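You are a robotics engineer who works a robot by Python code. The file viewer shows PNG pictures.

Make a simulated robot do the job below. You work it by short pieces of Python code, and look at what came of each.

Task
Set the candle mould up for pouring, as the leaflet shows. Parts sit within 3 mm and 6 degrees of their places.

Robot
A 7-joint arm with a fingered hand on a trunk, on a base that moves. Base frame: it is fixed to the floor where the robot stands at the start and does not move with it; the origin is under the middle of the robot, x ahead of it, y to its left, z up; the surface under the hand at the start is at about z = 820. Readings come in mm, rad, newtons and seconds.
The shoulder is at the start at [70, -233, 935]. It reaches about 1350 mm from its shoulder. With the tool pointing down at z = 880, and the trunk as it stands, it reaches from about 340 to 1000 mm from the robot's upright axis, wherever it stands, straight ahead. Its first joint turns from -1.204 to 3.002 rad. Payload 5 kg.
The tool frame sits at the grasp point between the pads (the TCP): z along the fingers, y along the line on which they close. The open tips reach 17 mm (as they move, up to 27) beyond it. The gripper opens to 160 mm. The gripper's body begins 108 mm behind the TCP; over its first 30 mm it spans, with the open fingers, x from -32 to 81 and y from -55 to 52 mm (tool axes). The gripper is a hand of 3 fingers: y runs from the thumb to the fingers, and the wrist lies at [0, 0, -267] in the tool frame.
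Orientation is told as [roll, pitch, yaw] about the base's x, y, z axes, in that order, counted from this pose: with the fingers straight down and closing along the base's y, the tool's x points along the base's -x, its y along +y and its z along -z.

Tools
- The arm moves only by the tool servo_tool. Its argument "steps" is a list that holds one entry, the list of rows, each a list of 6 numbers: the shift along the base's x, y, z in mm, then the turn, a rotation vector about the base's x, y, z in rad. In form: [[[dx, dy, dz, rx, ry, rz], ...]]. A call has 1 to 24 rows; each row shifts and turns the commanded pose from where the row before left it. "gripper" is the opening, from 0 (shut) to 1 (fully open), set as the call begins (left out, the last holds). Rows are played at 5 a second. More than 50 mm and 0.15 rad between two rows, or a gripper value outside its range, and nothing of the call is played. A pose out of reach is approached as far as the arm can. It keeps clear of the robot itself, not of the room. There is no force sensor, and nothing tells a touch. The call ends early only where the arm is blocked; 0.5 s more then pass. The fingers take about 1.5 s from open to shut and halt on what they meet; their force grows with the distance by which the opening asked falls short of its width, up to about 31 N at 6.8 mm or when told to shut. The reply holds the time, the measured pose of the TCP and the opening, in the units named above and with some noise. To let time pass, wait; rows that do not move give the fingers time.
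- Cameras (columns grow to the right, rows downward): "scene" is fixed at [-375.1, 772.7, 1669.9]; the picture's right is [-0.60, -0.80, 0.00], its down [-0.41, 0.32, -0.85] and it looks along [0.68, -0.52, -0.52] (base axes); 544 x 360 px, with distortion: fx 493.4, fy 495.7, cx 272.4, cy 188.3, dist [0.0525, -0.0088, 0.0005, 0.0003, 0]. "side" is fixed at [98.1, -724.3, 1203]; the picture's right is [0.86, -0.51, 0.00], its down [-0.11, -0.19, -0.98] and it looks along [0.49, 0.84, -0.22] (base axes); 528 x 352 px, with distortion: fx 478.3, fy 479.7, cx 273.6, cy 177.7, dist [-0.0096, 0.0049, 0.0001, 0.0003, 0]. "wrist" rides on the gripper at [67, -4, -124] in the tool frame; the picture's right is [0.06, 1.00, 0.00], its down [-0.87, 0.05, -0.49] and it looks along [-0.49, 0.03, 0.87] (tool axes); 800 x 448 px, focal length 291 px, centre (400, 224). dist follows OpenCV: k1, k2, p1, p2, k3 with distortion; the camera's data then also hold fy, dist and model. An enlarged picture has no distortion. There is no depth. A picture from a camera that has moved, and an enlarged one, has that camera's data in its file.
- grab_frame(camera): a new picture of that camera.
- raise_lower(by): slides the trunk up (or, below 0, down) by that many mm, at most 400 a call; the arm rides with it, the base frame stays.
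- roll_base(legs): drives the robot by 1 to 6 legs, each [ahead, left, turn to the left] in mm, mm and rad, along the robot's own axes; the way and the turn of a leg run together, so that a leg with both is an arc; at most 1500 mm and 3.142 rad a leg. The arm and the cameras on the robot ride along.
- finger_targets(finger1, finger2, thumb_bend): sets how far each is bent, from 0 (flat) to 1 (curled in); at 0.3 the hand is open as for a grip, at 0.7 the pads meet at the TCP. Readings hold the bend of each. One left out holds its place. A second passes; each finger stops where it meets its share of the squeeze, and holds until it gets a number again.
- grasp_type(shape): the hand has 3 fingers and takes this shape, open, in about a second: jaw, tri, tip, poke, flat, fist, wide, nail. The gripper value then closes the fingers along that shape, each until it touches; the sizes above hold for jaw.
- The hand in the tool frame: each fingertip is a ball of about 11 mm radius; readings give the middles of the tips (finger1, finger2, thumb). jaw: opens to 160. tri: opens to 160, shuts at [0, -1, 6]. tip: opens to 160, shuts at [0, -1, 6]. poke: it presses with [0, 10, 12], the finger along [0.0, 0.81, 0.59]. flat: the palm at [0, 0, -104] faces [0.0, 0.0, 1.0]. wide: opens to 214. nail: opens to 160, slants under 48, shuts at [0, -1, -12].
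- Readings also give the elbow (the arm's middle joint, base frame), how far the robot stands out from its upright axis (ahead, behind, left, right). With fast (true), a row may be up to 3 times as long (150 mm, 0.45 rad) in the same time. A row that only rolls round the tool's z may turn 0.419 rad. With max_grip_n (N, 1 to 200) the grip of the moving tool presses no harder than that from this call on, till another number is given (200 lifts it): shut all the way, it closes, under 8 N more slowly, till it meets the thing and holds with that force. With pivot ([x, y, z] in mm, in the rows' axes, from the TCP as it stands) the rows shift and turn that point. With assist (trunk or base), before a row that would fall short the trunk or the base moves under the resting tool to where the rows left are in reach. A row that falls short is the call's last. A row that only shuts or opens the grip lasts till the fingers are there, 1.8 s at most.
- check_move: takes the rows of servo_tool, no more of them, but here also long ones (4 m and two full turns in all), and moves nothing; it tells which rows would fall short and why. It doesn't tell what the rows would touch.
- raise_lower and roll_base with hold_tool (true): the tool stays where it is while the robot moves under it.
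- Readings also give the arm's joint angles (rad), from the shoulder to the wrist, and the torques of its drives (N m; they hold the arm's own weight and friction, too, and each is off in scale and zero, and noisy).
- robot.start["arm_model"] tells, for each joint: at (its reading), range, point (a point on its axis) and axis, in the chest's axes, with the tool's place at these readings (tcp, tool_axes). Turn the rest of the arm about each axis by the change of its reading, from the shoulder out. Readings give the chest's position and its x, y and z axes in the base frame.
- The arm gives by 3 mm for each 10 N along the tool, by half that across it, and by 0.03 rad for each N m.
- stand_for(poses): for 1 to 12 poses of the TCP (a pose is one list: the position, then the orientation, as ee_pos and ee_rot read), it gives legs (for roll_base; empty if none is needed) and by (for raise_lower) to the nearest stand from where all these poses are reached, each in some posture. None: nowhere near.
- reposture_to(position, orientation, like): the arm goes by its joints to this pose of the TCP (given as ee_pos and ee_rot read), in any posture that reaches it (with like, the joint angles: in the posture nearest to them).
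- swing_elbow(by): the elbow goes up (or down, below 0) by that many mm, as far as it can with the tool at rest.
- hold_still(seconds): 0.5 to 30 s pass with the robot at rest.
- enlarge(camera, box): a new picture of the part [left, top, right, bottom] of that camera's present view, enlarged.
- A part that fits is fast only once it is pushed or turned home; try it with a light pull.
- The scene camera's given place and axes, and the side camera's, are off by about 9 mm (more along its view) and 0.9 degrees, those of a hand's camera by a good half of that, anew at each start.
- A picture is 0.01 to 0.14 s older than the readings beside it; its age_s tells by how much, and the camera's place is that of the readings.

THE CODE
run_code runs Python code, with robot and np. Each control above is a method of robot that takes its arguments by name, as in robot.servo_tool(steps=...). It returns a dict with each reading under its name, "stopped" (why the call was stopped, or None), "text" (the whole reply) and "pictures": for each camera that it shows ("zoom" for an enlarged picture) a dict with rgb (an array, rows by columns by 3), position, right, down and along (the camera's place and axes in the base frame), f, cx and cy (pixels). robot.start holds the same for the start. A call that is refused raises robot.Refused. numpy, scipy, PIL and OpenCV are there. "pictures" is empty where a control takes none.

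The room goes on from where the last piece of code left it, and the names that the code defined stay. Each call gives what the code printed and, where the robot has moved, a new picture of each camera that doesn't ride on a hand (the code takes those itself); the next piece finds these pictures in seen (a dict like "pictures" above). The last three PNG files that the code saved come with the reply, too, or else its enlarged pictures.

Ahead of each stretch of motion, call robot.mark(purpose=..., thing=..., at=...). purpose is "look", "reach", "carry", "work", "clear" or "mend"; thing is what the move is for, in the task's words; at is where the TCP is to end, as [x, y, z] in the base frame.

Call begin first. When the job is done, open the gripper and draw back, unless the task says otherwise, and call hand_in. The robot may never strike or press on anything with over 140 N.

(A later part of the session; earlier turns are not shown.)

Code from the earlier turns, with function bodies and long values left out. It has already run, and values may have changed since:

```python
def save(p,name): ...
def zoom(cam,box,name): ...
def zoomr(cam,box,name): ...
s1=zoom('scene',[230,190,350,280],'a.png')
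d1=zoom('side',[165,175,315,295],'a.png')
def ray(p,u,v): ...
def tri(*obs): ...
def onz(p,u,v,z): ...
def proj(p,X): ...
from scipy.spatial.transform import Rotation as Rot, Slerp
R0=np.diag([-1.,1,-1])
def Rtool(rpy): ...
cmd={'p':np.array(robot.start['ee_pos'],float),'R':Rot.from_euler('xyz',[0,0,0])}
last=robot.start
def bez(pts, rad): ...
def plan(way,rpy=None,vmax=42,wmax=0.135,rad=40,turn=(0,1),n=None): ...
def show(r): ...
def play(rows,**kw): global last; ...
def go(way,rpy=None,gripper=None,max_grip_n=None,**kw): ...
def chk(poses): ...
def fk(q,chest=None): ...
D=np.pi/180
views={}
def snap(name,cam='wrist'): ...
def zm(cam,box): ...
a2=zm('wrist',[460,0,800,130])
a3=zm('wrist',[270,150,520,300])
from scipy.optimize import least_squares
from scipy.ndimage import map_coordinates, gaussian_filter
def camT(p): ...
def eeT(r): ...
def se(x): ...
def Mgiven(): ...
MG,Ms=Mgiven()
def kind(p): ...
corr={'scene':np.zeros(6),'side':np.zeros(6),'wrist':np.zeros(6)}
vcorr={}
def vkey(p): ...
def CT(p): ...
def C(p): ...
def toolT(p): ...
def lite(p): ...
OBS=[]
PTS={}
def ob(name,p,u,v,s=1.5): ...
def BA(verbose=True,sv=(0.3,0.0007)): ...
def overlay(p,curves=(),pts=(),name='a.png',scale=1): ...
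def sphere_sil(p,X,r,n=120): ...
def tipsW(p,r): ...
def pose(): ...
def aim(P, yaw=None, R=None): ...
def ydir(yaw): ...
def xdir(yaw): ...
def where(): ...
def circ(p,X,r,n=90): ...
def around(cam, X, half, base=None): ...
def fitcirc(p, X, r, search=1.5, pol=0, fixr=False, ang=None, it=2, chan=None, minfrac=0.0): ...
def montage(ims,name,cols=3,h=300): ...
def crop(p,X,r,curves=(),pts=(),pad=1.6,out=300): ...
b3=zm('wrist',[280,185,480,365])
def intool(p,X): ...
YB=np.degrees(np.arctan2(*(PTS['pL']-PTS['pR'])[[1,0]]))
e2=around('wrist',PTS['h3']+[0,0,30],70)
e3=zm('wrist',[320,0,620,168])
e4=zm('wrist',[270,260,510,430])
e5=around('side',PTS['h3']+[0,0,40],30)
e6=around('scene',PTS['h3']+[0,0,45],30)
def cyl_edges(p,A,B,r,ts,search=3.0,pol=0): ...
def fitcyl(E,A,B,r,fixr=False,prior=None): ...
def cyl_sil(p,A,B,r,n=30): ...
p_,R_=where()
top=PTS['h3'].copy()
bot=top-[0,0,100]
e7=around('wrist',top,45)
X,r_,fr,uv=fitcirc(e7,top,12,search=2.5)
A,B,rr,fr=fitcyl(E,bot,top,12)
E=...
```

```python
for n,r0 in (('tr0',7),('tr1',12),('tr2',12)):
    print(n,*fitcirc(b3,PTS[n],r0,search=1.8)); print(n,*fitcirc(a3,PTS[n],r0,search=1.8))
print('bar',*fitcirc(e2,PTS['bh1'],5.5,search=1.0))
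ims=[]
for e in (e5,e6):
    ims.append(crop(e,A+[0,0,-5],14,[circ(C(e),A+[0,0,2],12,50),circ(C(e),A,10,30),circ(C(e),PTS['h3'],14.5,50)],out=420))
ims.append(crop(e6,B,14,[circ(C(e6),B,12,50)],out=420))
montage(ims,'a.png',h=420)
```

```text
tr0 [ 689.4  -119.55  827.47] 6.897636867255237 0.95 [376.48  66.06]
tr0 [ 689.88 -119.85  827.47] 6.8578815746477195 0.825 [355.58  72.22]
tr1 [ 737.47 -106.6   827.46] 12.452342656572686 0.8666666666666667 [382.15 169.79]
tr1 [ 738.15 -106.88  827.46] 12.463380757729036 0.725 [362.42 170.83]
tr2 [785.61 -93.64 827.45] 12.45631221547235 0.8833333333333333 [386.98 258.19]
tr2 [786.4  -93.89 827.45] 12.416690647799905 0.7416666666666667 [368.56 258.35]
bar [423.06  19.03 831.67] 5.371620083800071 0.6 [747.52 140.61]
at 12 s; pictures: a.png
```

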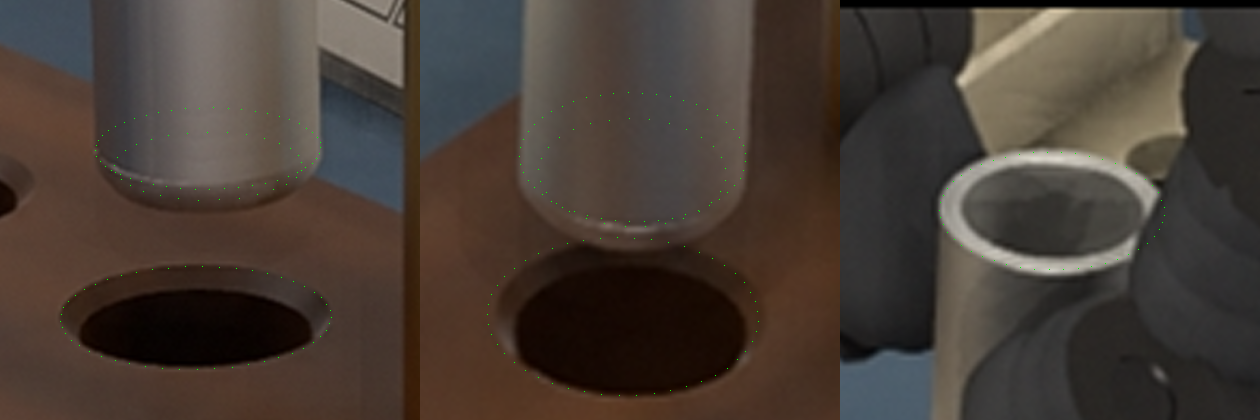

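```python
def upright(A,B,target):
    # tool pose (measured frame) that stands the axis A->B upright with A at target
    p,Rm=pose(); ax=(B-A)/np.linalg.norm(B-A); Rc=Rot.from_rotvec(np.cross(ax,[0,0,1.]))
    return np.array(target,float)+Rc.apply(p-A),Rc*Rm
def insert(A,B,xy,z_mid,z_end,v=8,nmid=2,**kw):
    Pd,Rd=upright(A,B,np.r_[xy[:2],z_mid]); P,R=aim(Pd,R=Rd)
    rv=(R*cmd['R'].inv()).as_rotvec(); d=P-cmd['p']
    rows=[np.r_[d/nmid,rv/nmid] for _ in range(nmid)]
    L=z_mid-z_end
    if L>0:
        n=int(np.ceil(L/v))+1; w=np.ones(n); w[-1]=0.35; w[-2]=0.7 if n>2 else 1; w*=L/w.sum()
        rows+=[np.r_[0,0,-x,0,0,0] for x in w]
    return play(rows,**kw)
A0=A.copy();A0[2]=866.6
r=insert(A0,B,PTS['h3'],857,823.5); where()
def tubeview(n,name='a.png'):
    c=PTS[n]; es=[around('side',c+[0,0,45],30),around('scene',c+[0,0,45],30)]
    montage([overlay(e,[circ(C(e),np.r_[c[:2],z],12,40) for z in (926,)],[],None,1.2) for e in es],name,cols=2,h=425); return es
es=tubeview('h3')
```

```text
t 14.2 pos [518.0, 53.0, 919.7] rot [0.025, -0.002, 1.778] w 13.2 stopped None
 tips [[15.2, 13.6, 5.9], [-15.0, 14.6, 5.8], [-0.4, -18.4, 3.5]] bend [0.69, 0.68, 0.66]
 q [2.58, 0.286, -1.955, 2.098, -0.979, 0.815, 0.091] tau [40.72, 3.71, 5.46, -7.54, 0.81, -0.08, 0.3] elbow [374.8, -356.8, 1394.2]
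 cmd [518.84  50.75 916.17] [0.0268, 0.0034, 1.7757]
POSE [518.97  51.56 919.19] [  1.54  -0.26 101.82] meas-cmd [0.13 0.81 3.03] [7.79 1.81 1.39]
at 14 s; pictures: scene, side, a.png
```

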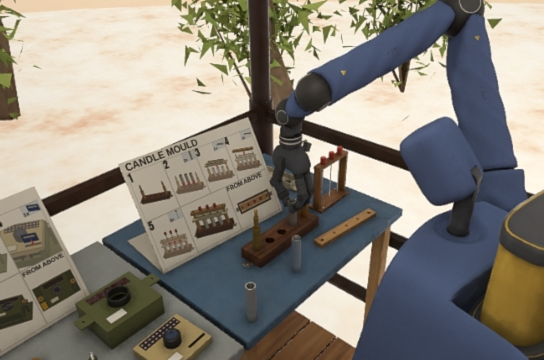

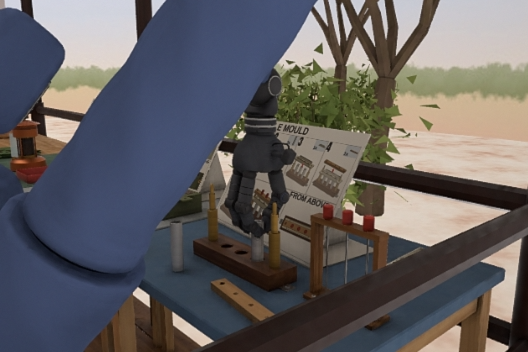

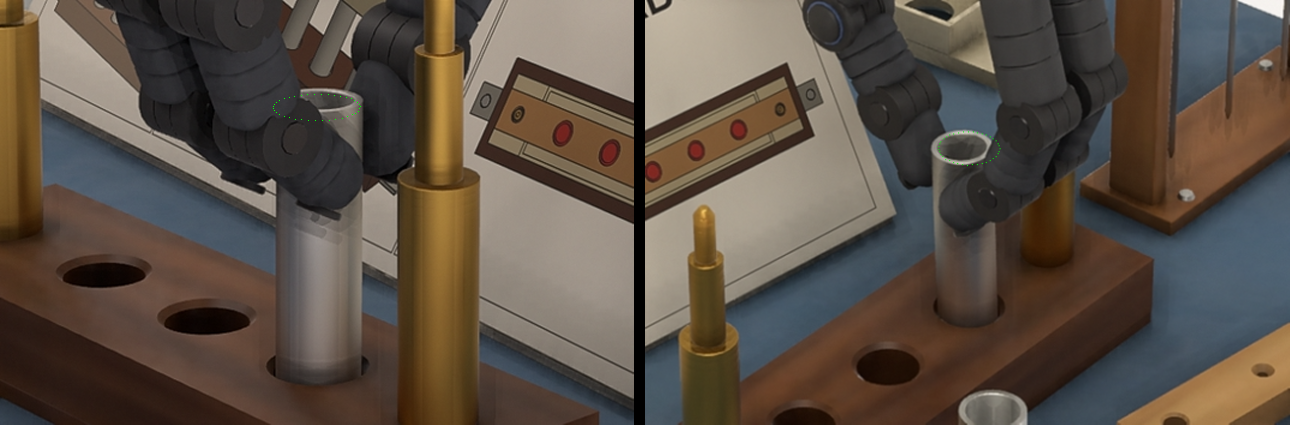

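```python
def gam(p,g=0.45,gain=1.6):
    q=dict(p); q['rgb']=np.clip(255*(p['rgb']/255.*gain)**g,0,255).astype(np.uint8); return q
k1=around('wrist',PTS['h1'],22)
ims=[]
for p,n in ((a2,'h2'),(a2,'h1'),(k1,'h1')):
    ims.append(crop(gam(p),PTS[n],14,[],out=330))
for p,n in ((a2,'h2'),(a2,'h1'),(k1,'h1')):
    ims.append(crop(gam(p),PTS[n],14,[circ(C(p),PTS[n]-[0,0,d],12.5,50) for d in (24,30)],out=330))
montage(ims,'a.png',h=330)
```

```text
at 14 s; pictures: a.png
```

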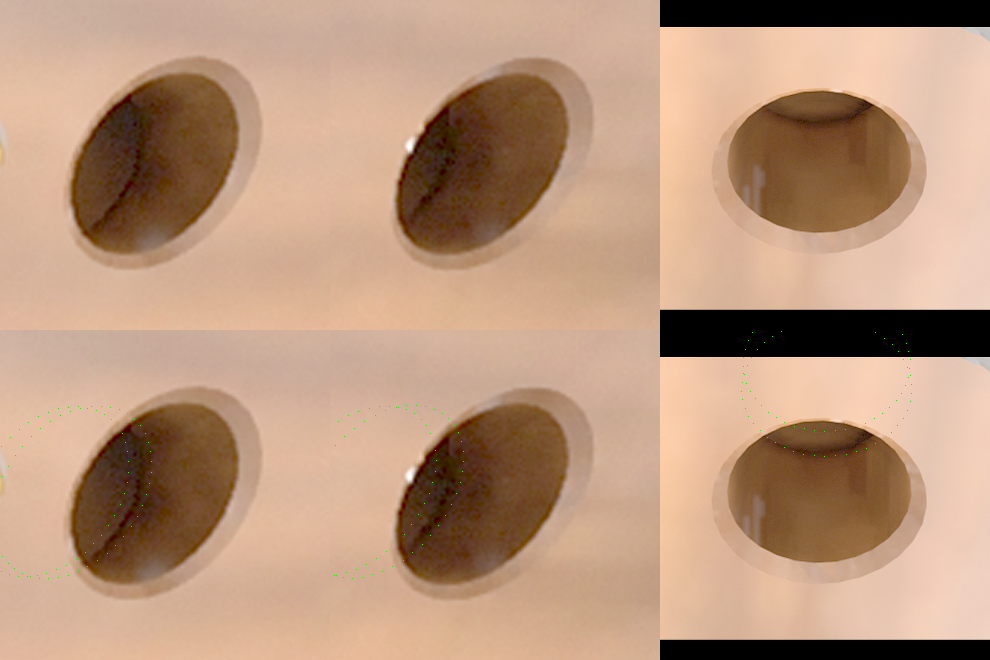

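```python
def fl(v): return [round(float(x),1) for x in v]
robot.mark(purpose='clear',thing='tube',at=fl(cmd['p']+[0,0,45]))
r=play([[0]*6],gripper=0.30)
G=PTS['tB']-(-0.6*xdir(YB)+2.0*ydir(YB)); G[2]=953
robot.mark(purpose='reach',thing='tube',at=fl([G[0],G[1],913]))
off=np.array([-2.0,0,0.6]); P=G-off; p0=cmd['p'].copy()
r=go([(p0[0]-2,p0[1]-1,978),(P[0],P[1],978),P],[0,0,YB*D],rad=[32,25],vmax=32); where()
w5=snap('w5'); save(w5,'a.png')
m1=around('wrist',PTS['tB'],40); X,r_,fr,uv=fitcirc(m1,PTS['tB'],12,search=2.5); print(X,r_,fr,PTS['tB'],intool(m1,X))
overlay(m1,[circ(C(m1),X,r_)],[proj(C(m1),PTS['tB'])],'b.png')
def tubefit(n,cams=('side','scene'),ts=np.linspace(0.35,0.95,20)):
    c=PTS[n]; es=[around(k,c+[0,0,45],30) for k in cams]; a=np.r_[c[:2],826];b=np.r_[c[:2],926.5]
    E=sum([cyl_edges(e,a,b,12,ts) for e in es],[]); A,B,rr,fr=fitcyl(E,a,b,12); print(n,'bot',A-a,'top',B-b,rr,fr)
    montage([overlay(e,[circ(C(e),b,12,40)],[],None,1.2) for e in es],'c.png',cols=2,h=425); return A,B
tubefit('h3');
```

```text
t 15.6 pos [519.1, 52.1, 917.2] rot [0.025, -0.004, 1.778] w 48.1 stopped None
 tips [[14.2, 33.8, 5.6], [-14.7, 34.2, 5.4], [-0.3, -35.4, 4.9]] bend [0.58, 0.58, 0.58]
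 q [2.578, 0.286, -1.955, 2.101, -0.977, 0.812, 0.094] tau [43.75, 4.25, 5.8, -7.49, 0.67, 0.4, 0.19] elbow [373.0, -357.4, 1393.7]
 cmd [518.84  50.75 916.17] [0.0268, 0.0034, 1.7757]
rows 10
t 18.0 pos [385.9, 145.1, 954.9] rot [0.003, -0.002, 1.776] w 48.3 stopped None
 tips [[14.2, 33.8, 5.6], [-14.7, 34.2, 5.4], [-0.3, -35.4, 4.9]] bend [0.58, 0.58, 0.58]
 q [2.621, 0.183, -1.688, 2.15, -0.93, 0.878, 0.433] tau [34.05, 8.22, 4.88, -8.37, 0.64, 0.36, 0.38] elbow [351.2, -296.1, 1416.0]
 cmd [386.92 145.02 952.4 ] [0.0, 0.0, 1.7756]
POSE [386.01 146.01 955.79] [  0.21   0.06 101.69] meas-cmd [-0.91  0.99  3.39] [-1.71  3.32 -0.77]
[384.39 146.86 920.41] 12.118422650851246 0.7833333333333333 [382.84 145.2  920.41] [-1.2   1.29 35.38]
h3 bot [-0.79 -1.11  0.  ] top [-0.66 -0.86  0.  ] 12.056090576828858 0.9493670886075949
at 18 s; pictures: scene, side, a.png, b.png, c.png
```

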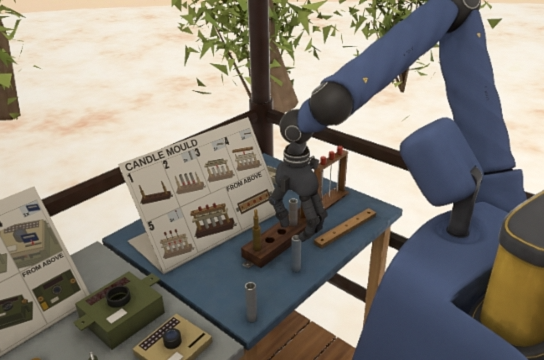

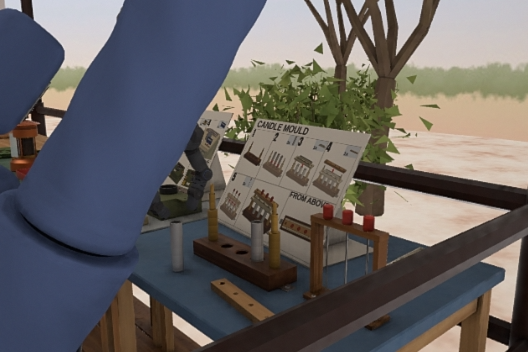

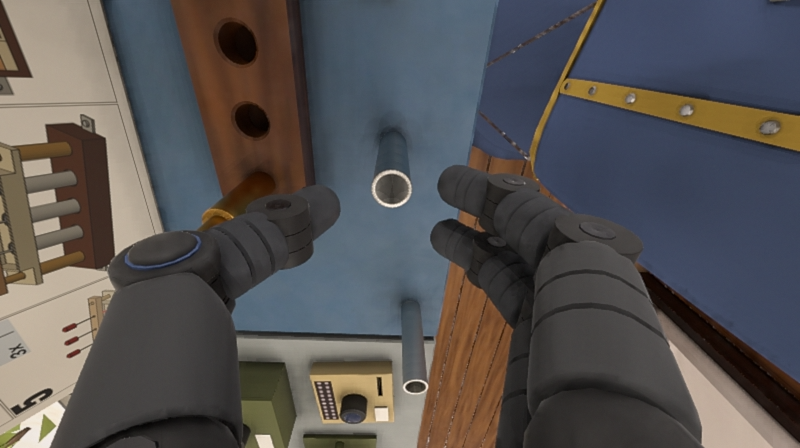

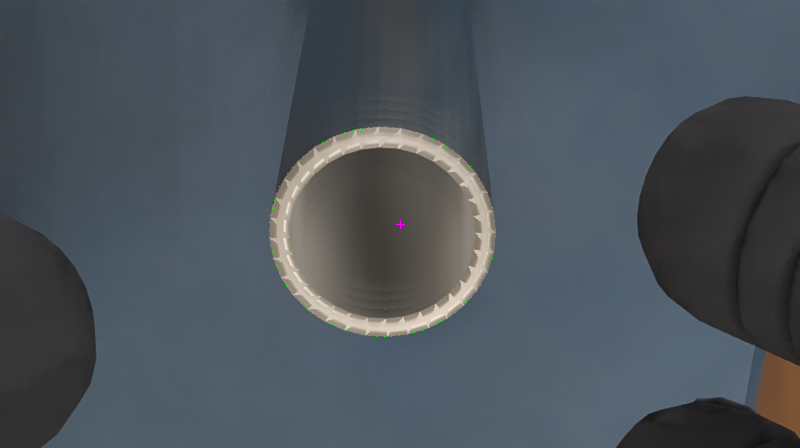

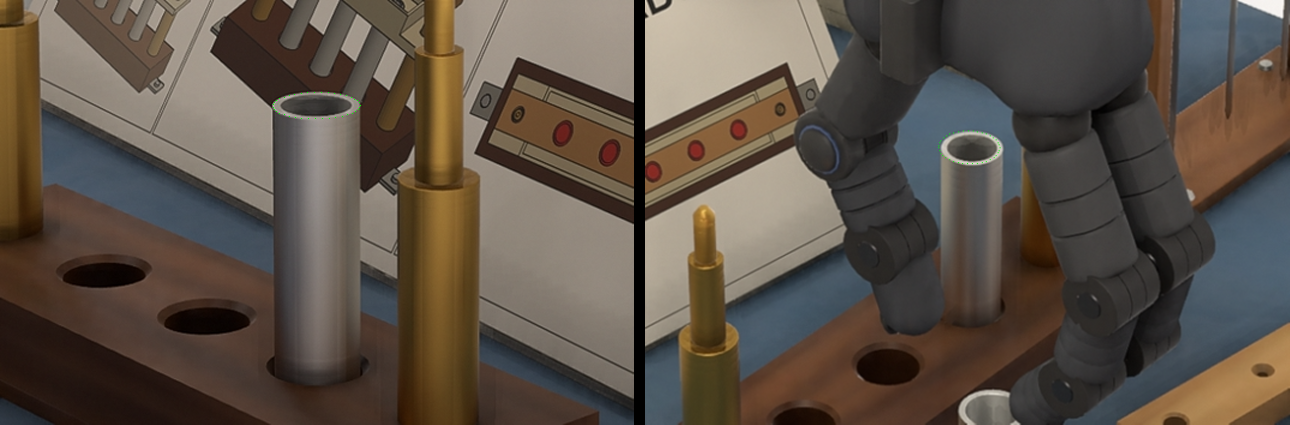

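```python
ob('tB',m1,*uv,1.5)
ims=[]
for n,r0,pol in (('tA',12,0),('h1',14.5,0),('h2',14.5,0)):
    e=around('wrist',PTS[n],38); X,r_,fr,uv=fitcirc(gam(e),PTS[n],r0,search=3.0 if n=='tA' else 1.6,fixr=False); print(n,X,r_,fr,PTS[n]); views['z5'+n]=dict(p=e,r=last)
    ims.append(crop(gam(e,0.7,1.2),X,r0,[circ(C(e),X,r_,50)],[proj(C(e),PTS[n])])); globals()['tmp_'+n]=(e,uv)
for k in list(views):
    if k.startswith('z5'): del views[k]
montage(ims,'a.png')
```

```text
tA [312.47 337.31 920.44] 9.743233206893242 0.9916666666666667 [311.31 335.29 920.44]
h1 [493.51 148.84 850.04] 13.51312202519525 0.39166666666666666 [493.2  148.69 850.04]
h2 [505.81 100.14 850.04] 14.597207099572488 1.0 [503.46  99.47 850.04]
at 18 s; pictures: a.png
```

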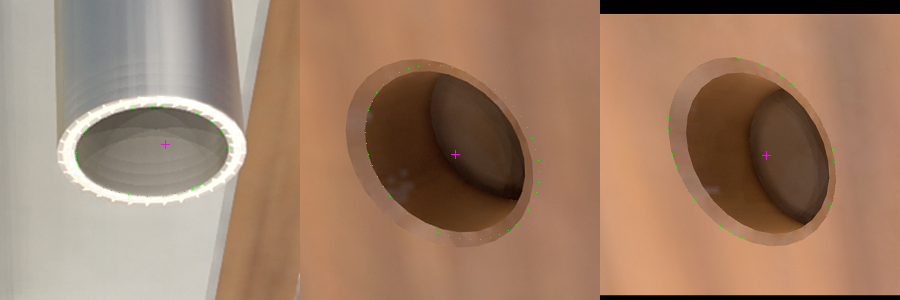

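```python
ob('tA',*[tmp_tA[0],*tmp_tA[1]],1.5); ob('h2',tmp_h2[0],*tmp_h2[1],1.5)
X,r_,fr,uv=fitcirc(gam(tmp_h1[0]),PTS['h1']+[2.3,0.7,0],14.6,search=0.8); print(X,r_,fr); ob('h1',tmp_h1[0],*uv,1.5)
X,r_,fr,uv=fitcirc(gam(k1),PTS['h1']+[0,0,0],14.6,search=1.2); print('k1',X,r_,fr)
SV=(0.8,0.002)
BA(sv=SV)
for k,v in vcorr.items(): print(np.array(k[:3]),v[:3],v[3:]*1000)
def TT(p): return CT(p)@np.linalg.inv(MG@se(corr['wrist']))
for n,v in views.items():
    T=TT(v['p']); print(n,'BA',T[:3,3],'cam-BA',toolT(v['p'])[:3,3]-T[:3,3],'ee-BA',np.array(v['r']['ee_pos'])-T[:3,3])
```

```text
[495.51 149.63 850.04] 14.589701115886069 0.9916666666666667
k1 [494.03 149.86 850.04] 14.566353606930432 0.7
scene [-8.23 -0.49 -9.  ] [-2.07 -7.85  8.18] sd [4.58 3.96 5.26] [2.72 3.19 2.6 ]
side [ 1.05 -3.96 -7.5 ] [ 1.51 -2.7  -3.  ] sd [3.38 2.65 3.14] [2.91 3.81 2.31]
wrist [ 5.01 -1.07 -1.67] [-8.11  5.18  9.12] sd [0.53 0.51 0.78] [1.99 2.6  2.49]
bh1 [423.92  18.87 832.56]; c_fl [513.82 229.03 850.9 ]; c_fr [564.8  -16.01 850.88]; c_nl [443.75 214.1  850.89]; c_nr [494.19 -30.75 851.03]; ft1 [ 595.98  -80.83 1070.49]; ft2 [ 625.85  -75.92 1070.53]; ft3 [ 624.48 -157.28 1071.74]; h1 [494.03 148.28 850.95]; h2 [504.13  99.15 850.94]; h3 [514.25  50.12 850.89]; pL [483.96 197.18 976.56]; pR [524.31   0.85 976.54]; rk0 [548.68 -79.11 967.64]; rk1 [ 577.52 -219.83  968.86]; rk2 [ 600.9  -215.44  968.78]; scr [546.02 -96.73 828.56]; tA [312.97 334.72 921.15]; tB [383.88 145.67 921.13]; tC [ 622.72 -112.82  921.14]; tr0 [ 688.95 -119.82  828.49]; tr1 [ 736.9  -106.89  828.49]; tr2 [785.03 -94.19 828.47]; trc0 [ 679.4  -149.01  828.52]; trc1 [666.19 -98.07 828.44]; trc2 [905.01 -89.52 828.47]; trc3 [891.51 -39.02 828.49]; w1 [ 566.42 -106.36  990.64]; w2 [ 574.66 -147.62  990.68]; w3 [ 583.17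 -188.69  990.67]; 
rms 0.5279597489313981 tips [ 0.3  -0.33  0.24 -0.52 -0.65  0.32]
 big 38 c_fl scene [-0.78 -2.24]
 big 107 c_nr scene [2.24 0.77]
 big 109 scr scene [2.03 0.57]
[ 553.3 -131.7 1202.6] [ 0.14 -0.11  0.4 ] [0.24 1.13 0.88]
[ 681.3  105.8 1295.1] [-0.37  0.05  0.04] [-0.04 -0.75 -0.65]
[ 559.2 -132.7 1079. ] [ 0.01  0.22 -0.24] [-0.84 -1.38  0.81]
[ 559.6 -135.  1038.8] [0.04 0.41 0.  ] [-0.33  0.04 -0.  ]
[ 532.1  -16.4 1085.1] [-0.18  0.23 -0.36] [ 0.07  0.23 -0.96]
[ 403.7   82.4 1081.3] [ 0.64 -0.47  0.36] [0.07 1.09 0.6 ]
w1 BA [ 617.59 -116.69 1076.62] cam-BA [-0.   -0.31  0.43] ee-BA [ 0.21 -0.01  0.58]
w0 BA [ 747.06  109.28 1169.45] cam-BA [-0.09  0.48  0.01] ee-BA [-0.36  0.22 -0.15]
w2 BA [ 622.98 -115.19  953.83] cam-BA [-0.22  0.14 -0.38] ee-BA [0.42 0.29 1.17]
w3 BA [ 623.38 -116.57  913.49] cam-BA [-0.37 -0.15 -0.22] ee-BA [0.42 0.27 1.21]
w4 BA [514.83  47.81 960.25] cam-BA [-0.15 -0.05 -0.42] ee-BA [ 1.17  1.19 -0.35]
w5 BA [385.29 145.57 955.24] cam-BA [0.72 0.44 0.55] ee-BA [ 0.61 -0.47 -0.34]
at 18 s; pictures: none, as the robot has not moved
```

```python
def rim_in_tool(X0,r=12.0,half=45,search=2.5,name=None):
    e=around('wrist',X0,half); X,r_,fr,uv=fitcirc(e,X0,r,search=search)
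    if r_<r-1.2: X,r_,fr,uv=fitcirc(e,X,r,search=0.8)
    o=C(e)['position']; X2=o+(X-o)*r/r_
    if name: overlay(e,[circ(C(e),X,r_)],[],name)
    print('rim r',round(r_,2),'frac',round(fr,2),'tool',intool(e,X),'scaled',intool(e,X2)); return intool(e,X),intool(e,X2),e,uv
def rel(dt,yaw=None):
    # shift given in tool axes -> base
    p,R=pose(); return (R.as_matrix()@R0)@np.array(dt,float)
d=rel([0.0,1.29-2.0,0]); P=cmd['p']+[d[0],d[1],-41.5]
r=go([P],vmax=16); where()
rim_in_tool(PTS['tB'])
r=play([[0]*6],gripper=0.0,max_grip_n=20); where()
rim_in_tool(PTS['tB'],name='a.png');
```

```text
rows 4
t 19.2 pos [386.4, 146.0, 914.7] rot [0.005, -0.002, 1.774] w 48.3 stopped None
 tips [[14.2, 33.8, 5.6], [-14.7, 34.2, 5.4], [-0.3, -35.4, 4.9]] bend [0.58, 0.58, 0.58]
 q [2.578, 0.166, -1.703, 2.196, -0.901, 0.799, 0.473] tau [36.71, 8.27, 5.22, -7.41, 0.68, 0.26, 0.28] elbow [373.2, -290.9, 1402.6]
 cmd [387.62 145.16 910.9 ] [0.0, 0.0, 1.7756]
POSE [386.12 145.13 914.43] [  0.29  -0.06 101.65] meas-cmd [-1.5  -0.03  3.53] [-0.03  5.2  -1.49]
rim r 10.92 frac 0.57 tool [-1.94  1.82 -6.7 ] scaled [-8.88  1.91  5.16]
t 21.3 pos [386.2, 146.1, 914.9] rot [0.005, -0.002, 1.774] w 13.7 stopped None
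 tips [[15.0, 17.2, 5.7], [-15.6, 18.6, 6.7], [-0.2, -16.8, 3.7]] bend [0.67, 0.66, 0.67]
 q [2.578, 0.166, -1.703, 2.196, -0.901, 0.799, 0.473] tau [35.78, 7.56, 5.28, -7.52, 0.68, 0.29, 0.35] elbow [373.2, -290.9, 1402.6]
 cmd [387.62 145.16 910.9 ] [0.0, 0.0, 1.7756]
POSE [386.06 145.21 914.66] [  0.26  -0.09 101.67] meas-cmd [-1.56  0.04  3.76] [ 0.58  4.76 -1.16]
rim r 12.01 frac 0.89 tool [-1.23  3.85 -6.46] scaled [-1.15  3.85 -6.6 ]
at 21 s; pictures: scene, side, a.png
```

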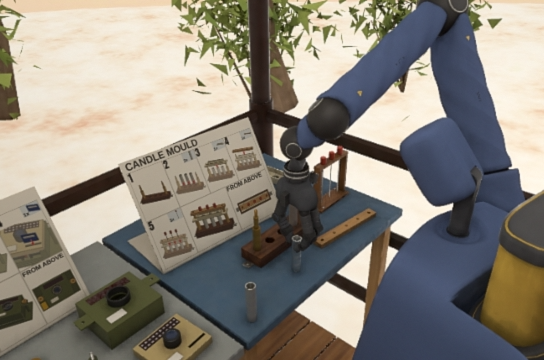

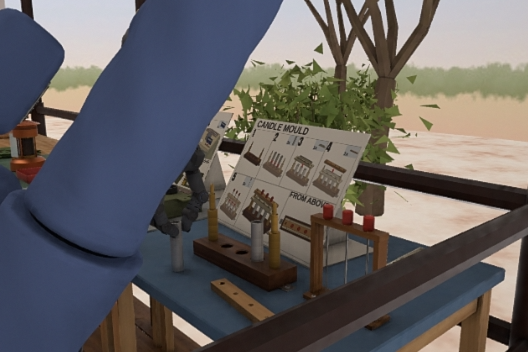

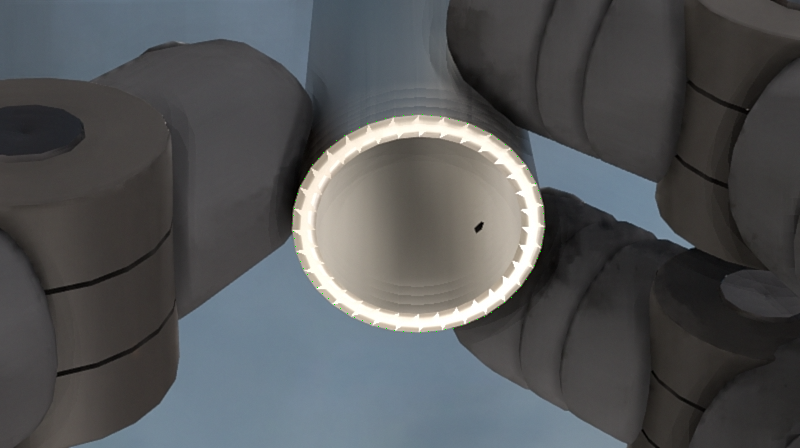

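```python
def toW(t):
    p,R=pose(); return p+R.as_matrix()@R0@np.array(t,float)
def fixed_only(n):
    return tri(*[(C(o[1]),o[2],o[3]) for o in OBS if o[0]==n and kind(o[1])!='wrist' and o[1]['f']>1900])[0]
def tube_axis(zb,xy,cams=('side','scene'),show_=True):
    a=np.r_[xy[:2],zb];b=a+[0,0,100.8]; es=[around(k,a+[0,0,35],30) for k in cams]
    for s in (4,1.2):
        E=sum([cyl_edges(e,a,b,12,np.linspace(0.06,0.68,24),search=s) for e in es],[]); a,b,rr,fr=fitcyl(E,a,b,12)
    print('tube bot',a,'top',b,'r',round(rr,2),'frac',round(fr,2))
    if show_: montage([overlay(e,[cyl_sil(e,a,b,12,20),circ(C(e),a+[0,0,3],12,30)]+[circ(C(e),HF[n],14.6,40) for n in HF],[],None,1.2) for e in es],'a.png',cols=2,h=425)
    return a,b
HF={}
for n in ('h1','h2','h3'):
    HF[n]=PTS[n].copy()
# holes as the fixed cameras see them
for n in ('h1','h2','h3'):
    obs=[]
    for e in (e5,e6,s1,d1):
        try:
            uv=proj(C(e),PTS[n]); H_,W_=e['rgb'].shape[:2]
            if not(30<uv[0]<W_-30 and 25<uv[1]<H_-25): continue
            X,r_,fr,uv=fitcirc(gam(e),PTS[n]-[0,0,2],12.5,search=1.6,pol=1,fixr=True,ang=None); print(n,kind(e),X-PTS[n],round(fr,2))
        except Exception as ex: print(ex)
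Bt=toW([-1.2,3.85,-6.6]);At=toW([-1.2,1.4,94.2])
Pd,Rd=upright(At,Bt,np.r_[PTS['h2'][:2],866]); P,R=aim(Pd,R=Rd); P=P+[0.5,0,2.0]; print(P)
robot.mark(purpose='carry',thing='tube',at=fl([Pd[0],Pd[1],919]))
p0=cmd['p'].copy()
r=go([(p0[0],p0[1],975),(P[0],P[1],975),P],R,rad=[30,17],vmax=30,turn=(0.2,0.9)); p_,R_=where()
A,B=tube_axis(p_[2]-94.2,PTS['h2']); print('hole',PTS['h2'])
```

```text
h1 side [ 0.02  0.59 -2.  ] 0.42
h1 scene [-0.68 -0.12 -2.  ] 0.45
h1 side [ 0.4   1.22 -2.  ] 0.26
h2 side [ 0.12  0.6  -2.  ] 0.42
h2 scene [-0.66 -0.37 -2.  ] 0.56
h2 scene [-1.15  0.36 -2.  ] 0.35
h2 side [-0.21  1.11 -2.  ] 0.27
h3 side [ 0.01  0.13 -2.  ] 0.46
h3 scene [-0.8  -0.58 -2.  ] 0.52
h3 scene [-0.52 -0.16 -2.  ] 0.33
h3 side [-0.06  1.02 -2.  ] 0.17
[510.05  98.68 958.38]
rows 9
t 23.6 pos [507.7, 98.1, 959.7] rot [0.019, -0.002, 1.778] w 12.9 stopped None
 tips [[15.4, 15.3, 5.4], [-16.1, 16.9, 6.2], [-0.3, -15.8, 3.3]] bend [0.68, 0.67, 0.67]
 q [2.62, 0.222, -1.909, 2.023, -0.981, 0.892, 0.117] tau [42.37, 6.73, 5.38, -8.76, 0.52, 0.31, 0.3] elbow [357.0, -322.3, 1410.2]
 cmd [510.05  98.68 958.38] [0.0198, 0.0015, 1.7757]
POSE [507.16  96.75 959.83] [  1.15  -0.08 101.75] meas-cmd [-2.9  -1.92  1.45] [2.69 0.95 0.28]
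tube bot [505.08  94.59 865.63] top [502.3   97.74 966.43] r 12.02 frac 0.97
hole [504.13  99.15 850.94]
at 24 s; pictures: scene, side, a.png
```

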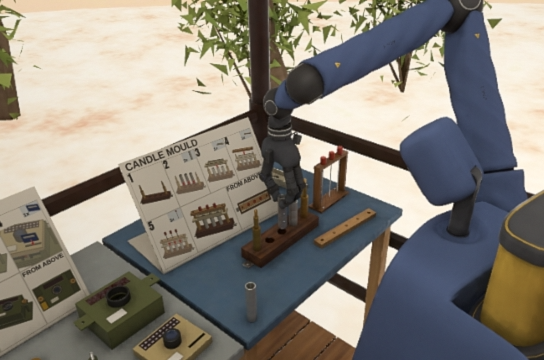

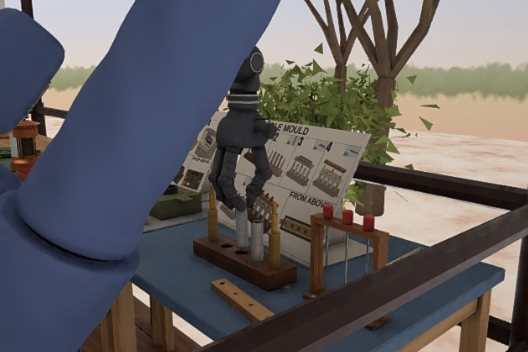

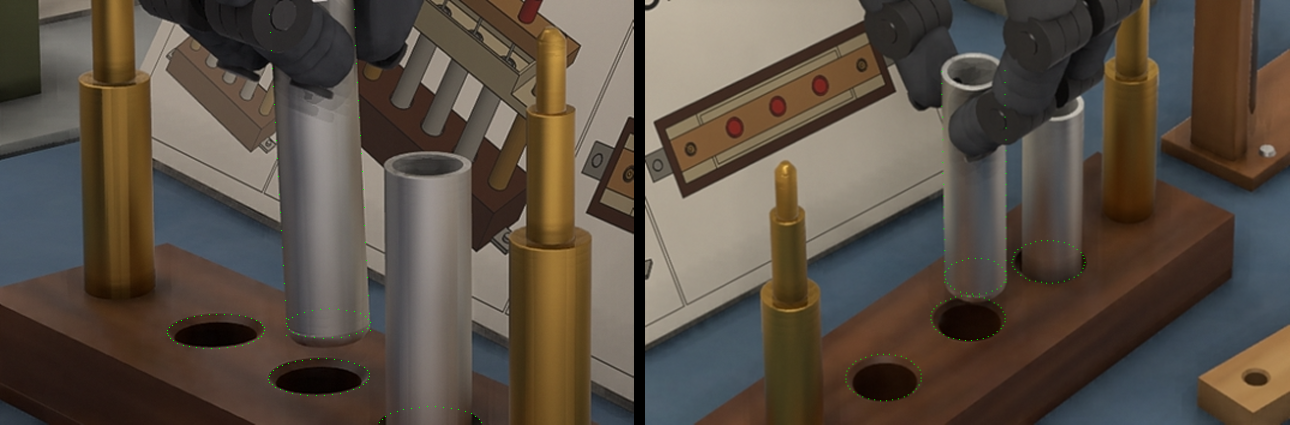

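```python
r=insert(A,B,PTS['h2']+[-0.9,-0.6,0],856,824.5,nmid=3); where()
A,B=tubefit('h2',ts=np.linspace(0.35,0.7,20))
t1,t2,e,uv=rim_in_tool(np.r_[PTS['h2'][:2],927]); print('top',toW(t2))
```

```text
t 25.7 pos [507.6, 100.1, 919.5] rot [0.038, -0.035, 1.775] w 13.6 stopped None
 tips [[15.4, 15.3, 5.4], [-15.5, 17.7, 6.4], [-0.3, -15.8, 3.3]] bend [0.68, 0.67, 0.67]
 q [2.548, 0.237, -1.902, 2.061, -0.951, 0.82, 0.159] tau [42.93, 5.37, 5.59, -7.55, 0.78, 0.53, 0.22] elbow [391.0, -332.8, 1388.3]
 cmd [510.8   99.7  917.18] [0.0404, -0.0347, 1.7753]
POSE [508.96  98.23 920.38] [  2.17  -2.02 101.73] meas-cmd [-1.83 -1.46  3.2 ] [ 1.07 -2.43  0.07]
h2 bot [ 0.   -0.36  0.  ] top [-0.64  0.23  0.  ] 12.003056540214063 0.935064935064935
rim r 12.09 frac 1.0 tool [-2.15  4.27 -6.39] scaled [-1.64  4.24 -7.27]
top [504.8   98.78 927.85]
at 26 s; pictures: scene, side, c.png
```

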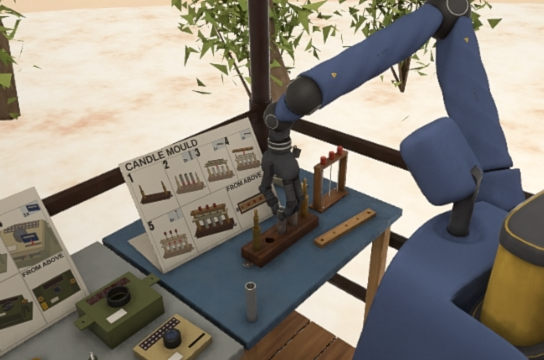

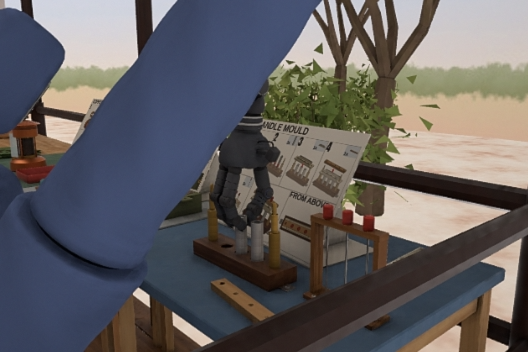

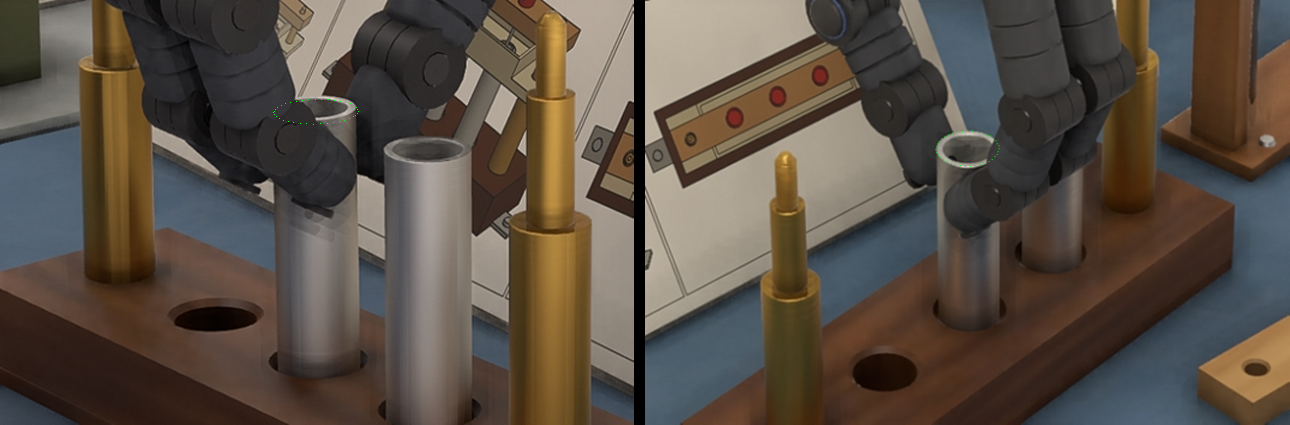

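```python
robot.mark(purpose='clear',thing='tube',at=fl(cmd['p']+[0,0,60]))
r=play([[0]*6],gripper=0.30)
G=PTS['tA']-(-1.0*xdir(YB)+2.8*ydir(YB)); G[2]=953
robot.mark(purpose='reach',thing='tube',at=fl([G[0],G[1],913]))
off=np.array([-1.0,0.5,3]); P=G-off; p0=cmd['p'].copy()
r=go([(p0[0]-2,p0[1]-1,1015),(P[0],P[1],1005),P],[0,0,YB*D],rad=[45,50],vmax=40,turn=(0.15,0.8)); where()
w6=snap('w6'); save(w6,'a.png')
t1,t2,e,uv=rim_in_tool(PTS['tA'],half=40,name='b.png'); print(toW(t2),PTS['tA'])
tubefit('h2');
```

```text
t 27.0 pos [507.7, 99.6, 919.9] rot [0.038, -0.035, 1.775] w 46.5 stopped None
 tips [[15.2, 34.4, 6.1], [-15.1, 33.8, 6.2], [0.6, -36.4, 4.5]] bend [0.58, 0.58, 0.58]
 q [2.546, 0.239, -1.902, 2.061, -0.951, 0.82, 0.159] tau [44.4, 6.1, 5.83, -7.9, 0.69, 0.46, 0.3] elbow [390.4, -331.1, 1385.8]
 cmd [510.8   99.7  917.18] [0.0404, -0.0347, 1.7753]
rows 15
t 31.1 pos [318.2, 335.2, 952.2] rot [0.0, 0.0, 1.777] w 46.8 stopped None
 tips [[15.2, 34.4, 6.1], [-15.1, 33.8, 6.2], [0.6, -36.4, 4.5]] bend [0.58, 0.58, 0.58]
 q [2.615, -0.147, -1.555, 1.885, -0.93, 0.887, 0.578] tau [30.63, 17.58, 5.22, -8.73, 0.62, 0.4, 0.28] elbow [344.3, -112.9, 1408.1]
 cmd [316.92 333.81 950.  ] [0.0, 0.0, 1.7756]
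POSE [316.41 333.38 952.46] [  0.13  -0.1  101.69] meas-cmd [-0.5  -0.42  2.46] [ 1.27  2.53 -0.76]
rim r 12.09 frac 0.87 tool [-1.21  3.32 31.32] scaled [-0.68  3.3  30.12]
[312.97 333.42 922.35] [312.97 334.72 921.15]
h2 bot [-0.13 -0.29  0.  ] top [-0.05 -0.1   0.  ] 12.012998383464485 0.9615384615384616
at 31 s; pictures: scene, side, a.png, b.png, c.png
```

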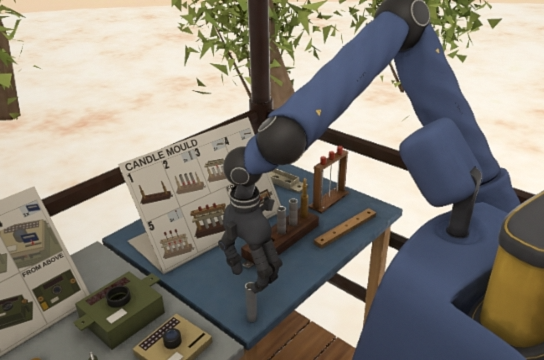

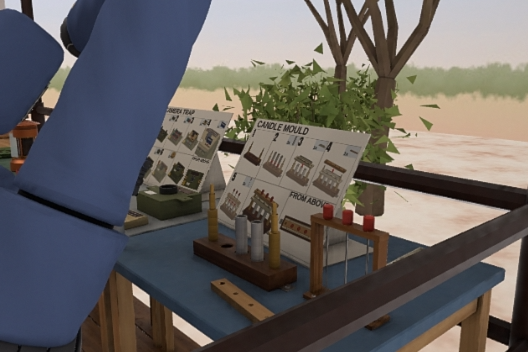

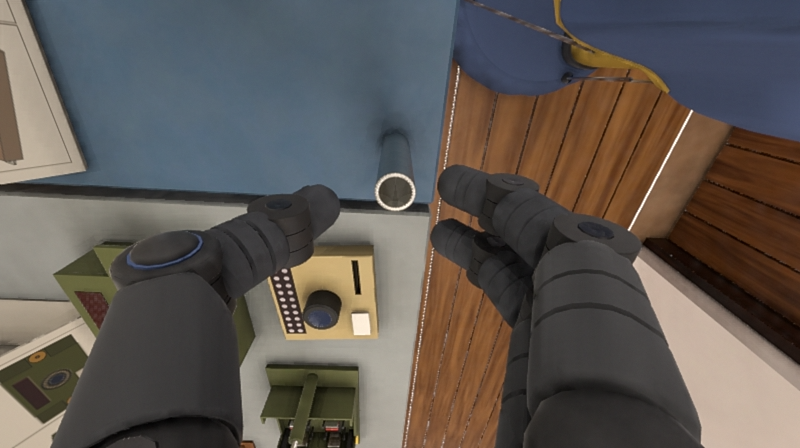

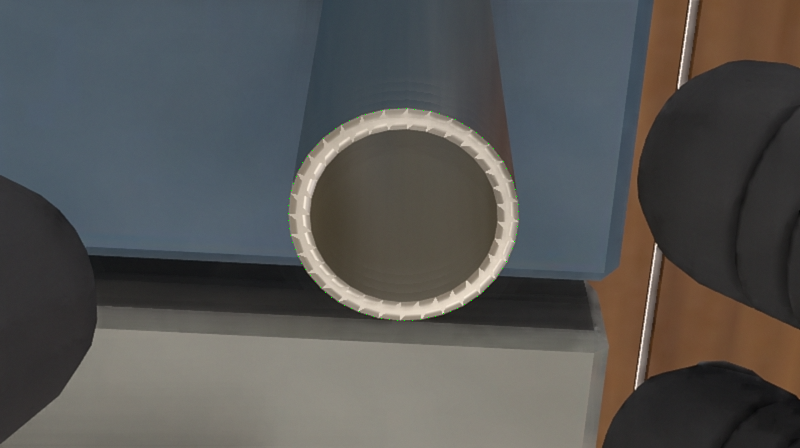

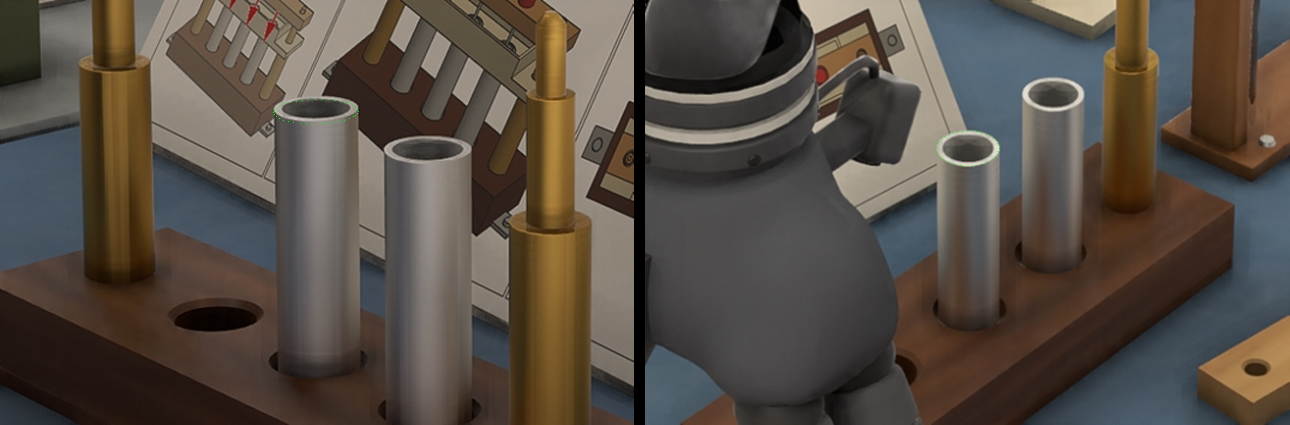

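```python
d=rel([0.0,3.3-2.9,0]); P=cmd['p']+[d[0],d[1],-38]
r=go([P],vmax=16); where()
rim_in_tool(PTS['tA'],search=1.5)
r=play([[0]*6],gripper=0.0,max_grip_n=20); where()
t1,t2,e,uv=rim_in_tool(PTS['tA'],name='b.png')
if 9<r['width']<18:
    Bt=toW(t2);At=toW([t2[0],t2[1]-2.6,t2[2]+100.8])
    Pd,Rd=upright(At,Bt,np.r_[PTS['h1'][:2],866]); P=Pd-np.array([-2.7,-1.6,1.4]); print(P)
    robot.mark(purpose='carry',thing='tube',at=fl([Pd[0],Pd[1],919]))
    p0=cmd['p'].copy()
    r=go([(p0[0],p0[1],1005),(425,150,1010),(P[0],P[1],1008),P],Rd,rad=[60,60,25],vmax=38,turn=(0.2,0.9)); p_,R_=where()
    A,B=tube_axis(p_[2]-t2[2]-100.8,PTS['h1']); print('hole',PTS['h1'])
```

```text
rows 4
t 32.2 pos [315.6, 333.6, 914.1] rot [0.0, 0.0, 1.777] w 46.8 stopped None
 tips [[15.2, 34.4, 6.1], [-15.1, 33.8, 6.2], [0.6, -36.4, 4.5]] bend [0.58, 0.58, 0.58]
 q [2.569, -0.168, -1.562, 1.925, -0.922, 0.817, 0.613] tau [33.17, 18.05, 5.79, -8.19, 0.63, 0.36, 0.32] elbow [367.5, -102.2, 1394.6]
 cmd [316.52 333.73 912.  ] [0.0, 0.0, 1.7756]
POSE [315.83 332.79 913.55] [  0.07  -0.   101.73] meas-cmd [-0.7  -0.94  1.55] [-0.19  1.29 -0.14]
rim r 12.02 frac 0.62 tool [-1.06  1.98 -7.6 ] scaled [-0.93  1.98 -7.83]
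t 33.9 pos [316.6, 333.3, 913.8] rot [0.0, 0.0, 1.777] w 12.3 stopped None
 tips [[15.2, 17.6, 6.2], [-15.0, 17.3, 7.0], [0.6, -18.4, 5.3]] bend [0.67, 0.67, 0.67]
 q [2.571, -0.168, -1.562, 1.925, -0.92, 0.817, 0.613] tau [32.15, 17.59, 5.6, -7.69, 0.66, 0.23, 0.43] elbow [367.5, -102.2, 1394.6]
 cmd [316.52 333.73 912.  ] [0.0, 0.0, 1.7756]
POSE [316.11 331.79 913.94] [  0.03   0.   101.74] meas-cmd [-0.41 -1.93  1.94] [-0.14  0.53  0.02]
rim r 12.02 frac 0.78 tool [-0.58  3.7  -7.21] scaled [-0.48  3.69 -7.38]
[500.25 150.12 957.96]
rows 14
t 37.7 pos [498.6, 149.2, 959.5] rot [0.028, -0.003, 1.777] w 11.9 stopped None
 tips [[15.2, 17.6, 6.2], [-15.5, 17.1, 5.7], [-0.5, -16.3, 4.8]] bend [0.67, 0.67, 0.67]
 q [2.594, 0.145, -1.864, 1.963, -0.979, 0.901, 0.164] tau [42.3, 8.59, 5.1, -8.38, 0.51, 0.53, 0.35] elbow [371.8, -277.6, 1406.2]
 cmd [500.25 150.12 957.96] [0.0258, 0.0, 1.7757]
POSE [499.1  149.15 959.48] [  1.63  -0.24 101.89] meas-cmd [-1.15 -0.98  1.52] [3.57 3.54 2.67]
tube bot [494.97 148.5  866.06] top [493.74 147.91 966.86] r 12.01 frac 0.94
hole [494.03 148.28 850.95]
at 38 s; pictures: scene, side, b.png, a.png
```

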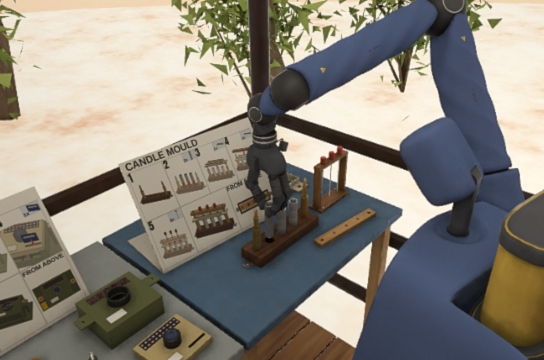

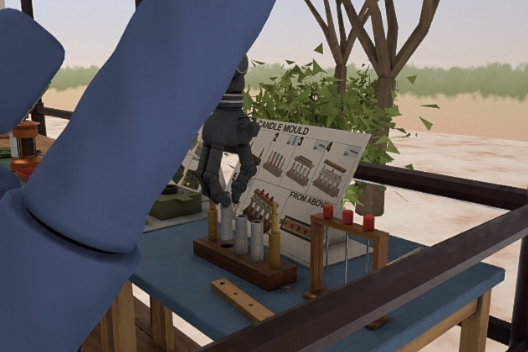

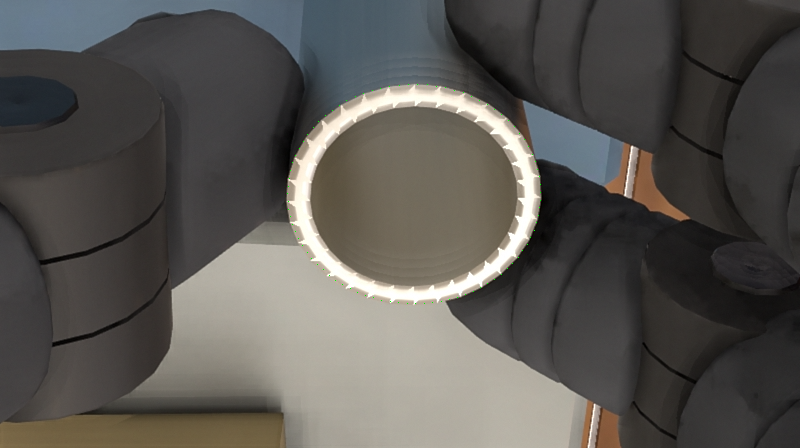

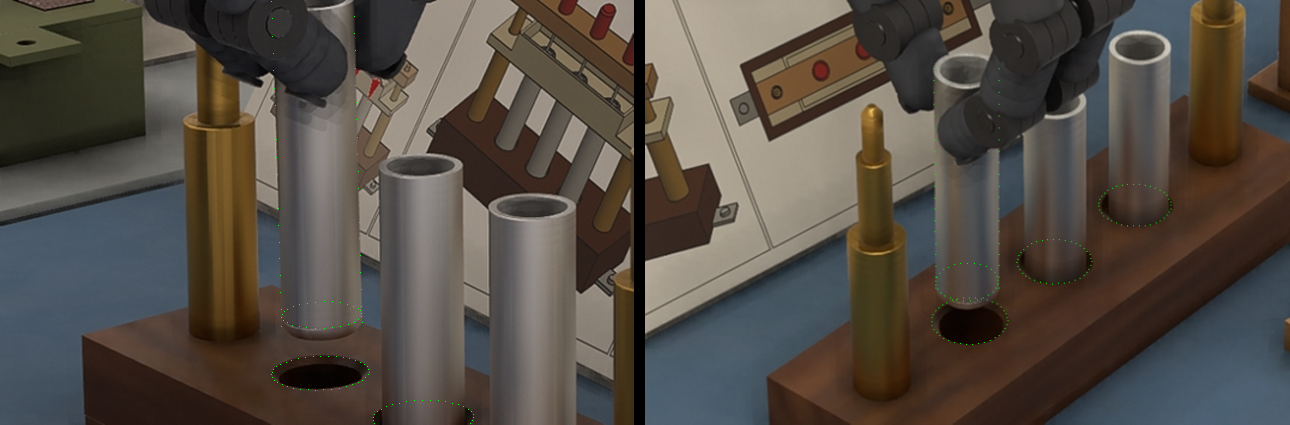

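```python
r=insert(A,B,PTS['h1']+[-0.4,-0.3,0],856,824.5,nmid=2); where()
A,B=tubefit('h1',ts=np.linspace(0.35,0.7,20))
t1,t2,e,uv=rim_in_tool(np.r_[PTS['h1'][:2],927]); print('top',toW(t2))
```

```text
t 39.6 pos [498.2, 150.4, 920.1] rot [0.036, 0.001, 1.779] w 12.0 stopped None
 tips [[15.2, 17.6, 6.2], [-15.5, 17.1, 5.7], [-0.5, -16.3, 4.8]] bend [0.67, 0.67, 0.67]
 q [2.539, 0.133, -1.864, 1.997, -0.967, 0.838, 0.197] tau [42.08, 8.35, 4.82, -7.12, 0.68, 0.22, 0.27] elbow [398.3, -270.3, 1392.7]
 cmd [500.04 150.15 916.34] [0.0389, 0.0032, 1.7757]
POSE [497.97 149.79 918.52] [  2.08   0.03 101.8 ] meas-cmd [-2.07 -0.36  2.18] [ 3.09 -1.99  1.06]
h1 bot [-0.    0.32  0.  ] top [-0.27  1.88  0.  ] 12.005516784145401 0.8227848101265823
rim r 11.93 frac 1.0 tool [-0.76  4.22 -8.33] scaled [-1.14  4.24 -7.67]
top [493.86 150.1  926.34]
at 40 s; pictures: scene, side, c.png
```

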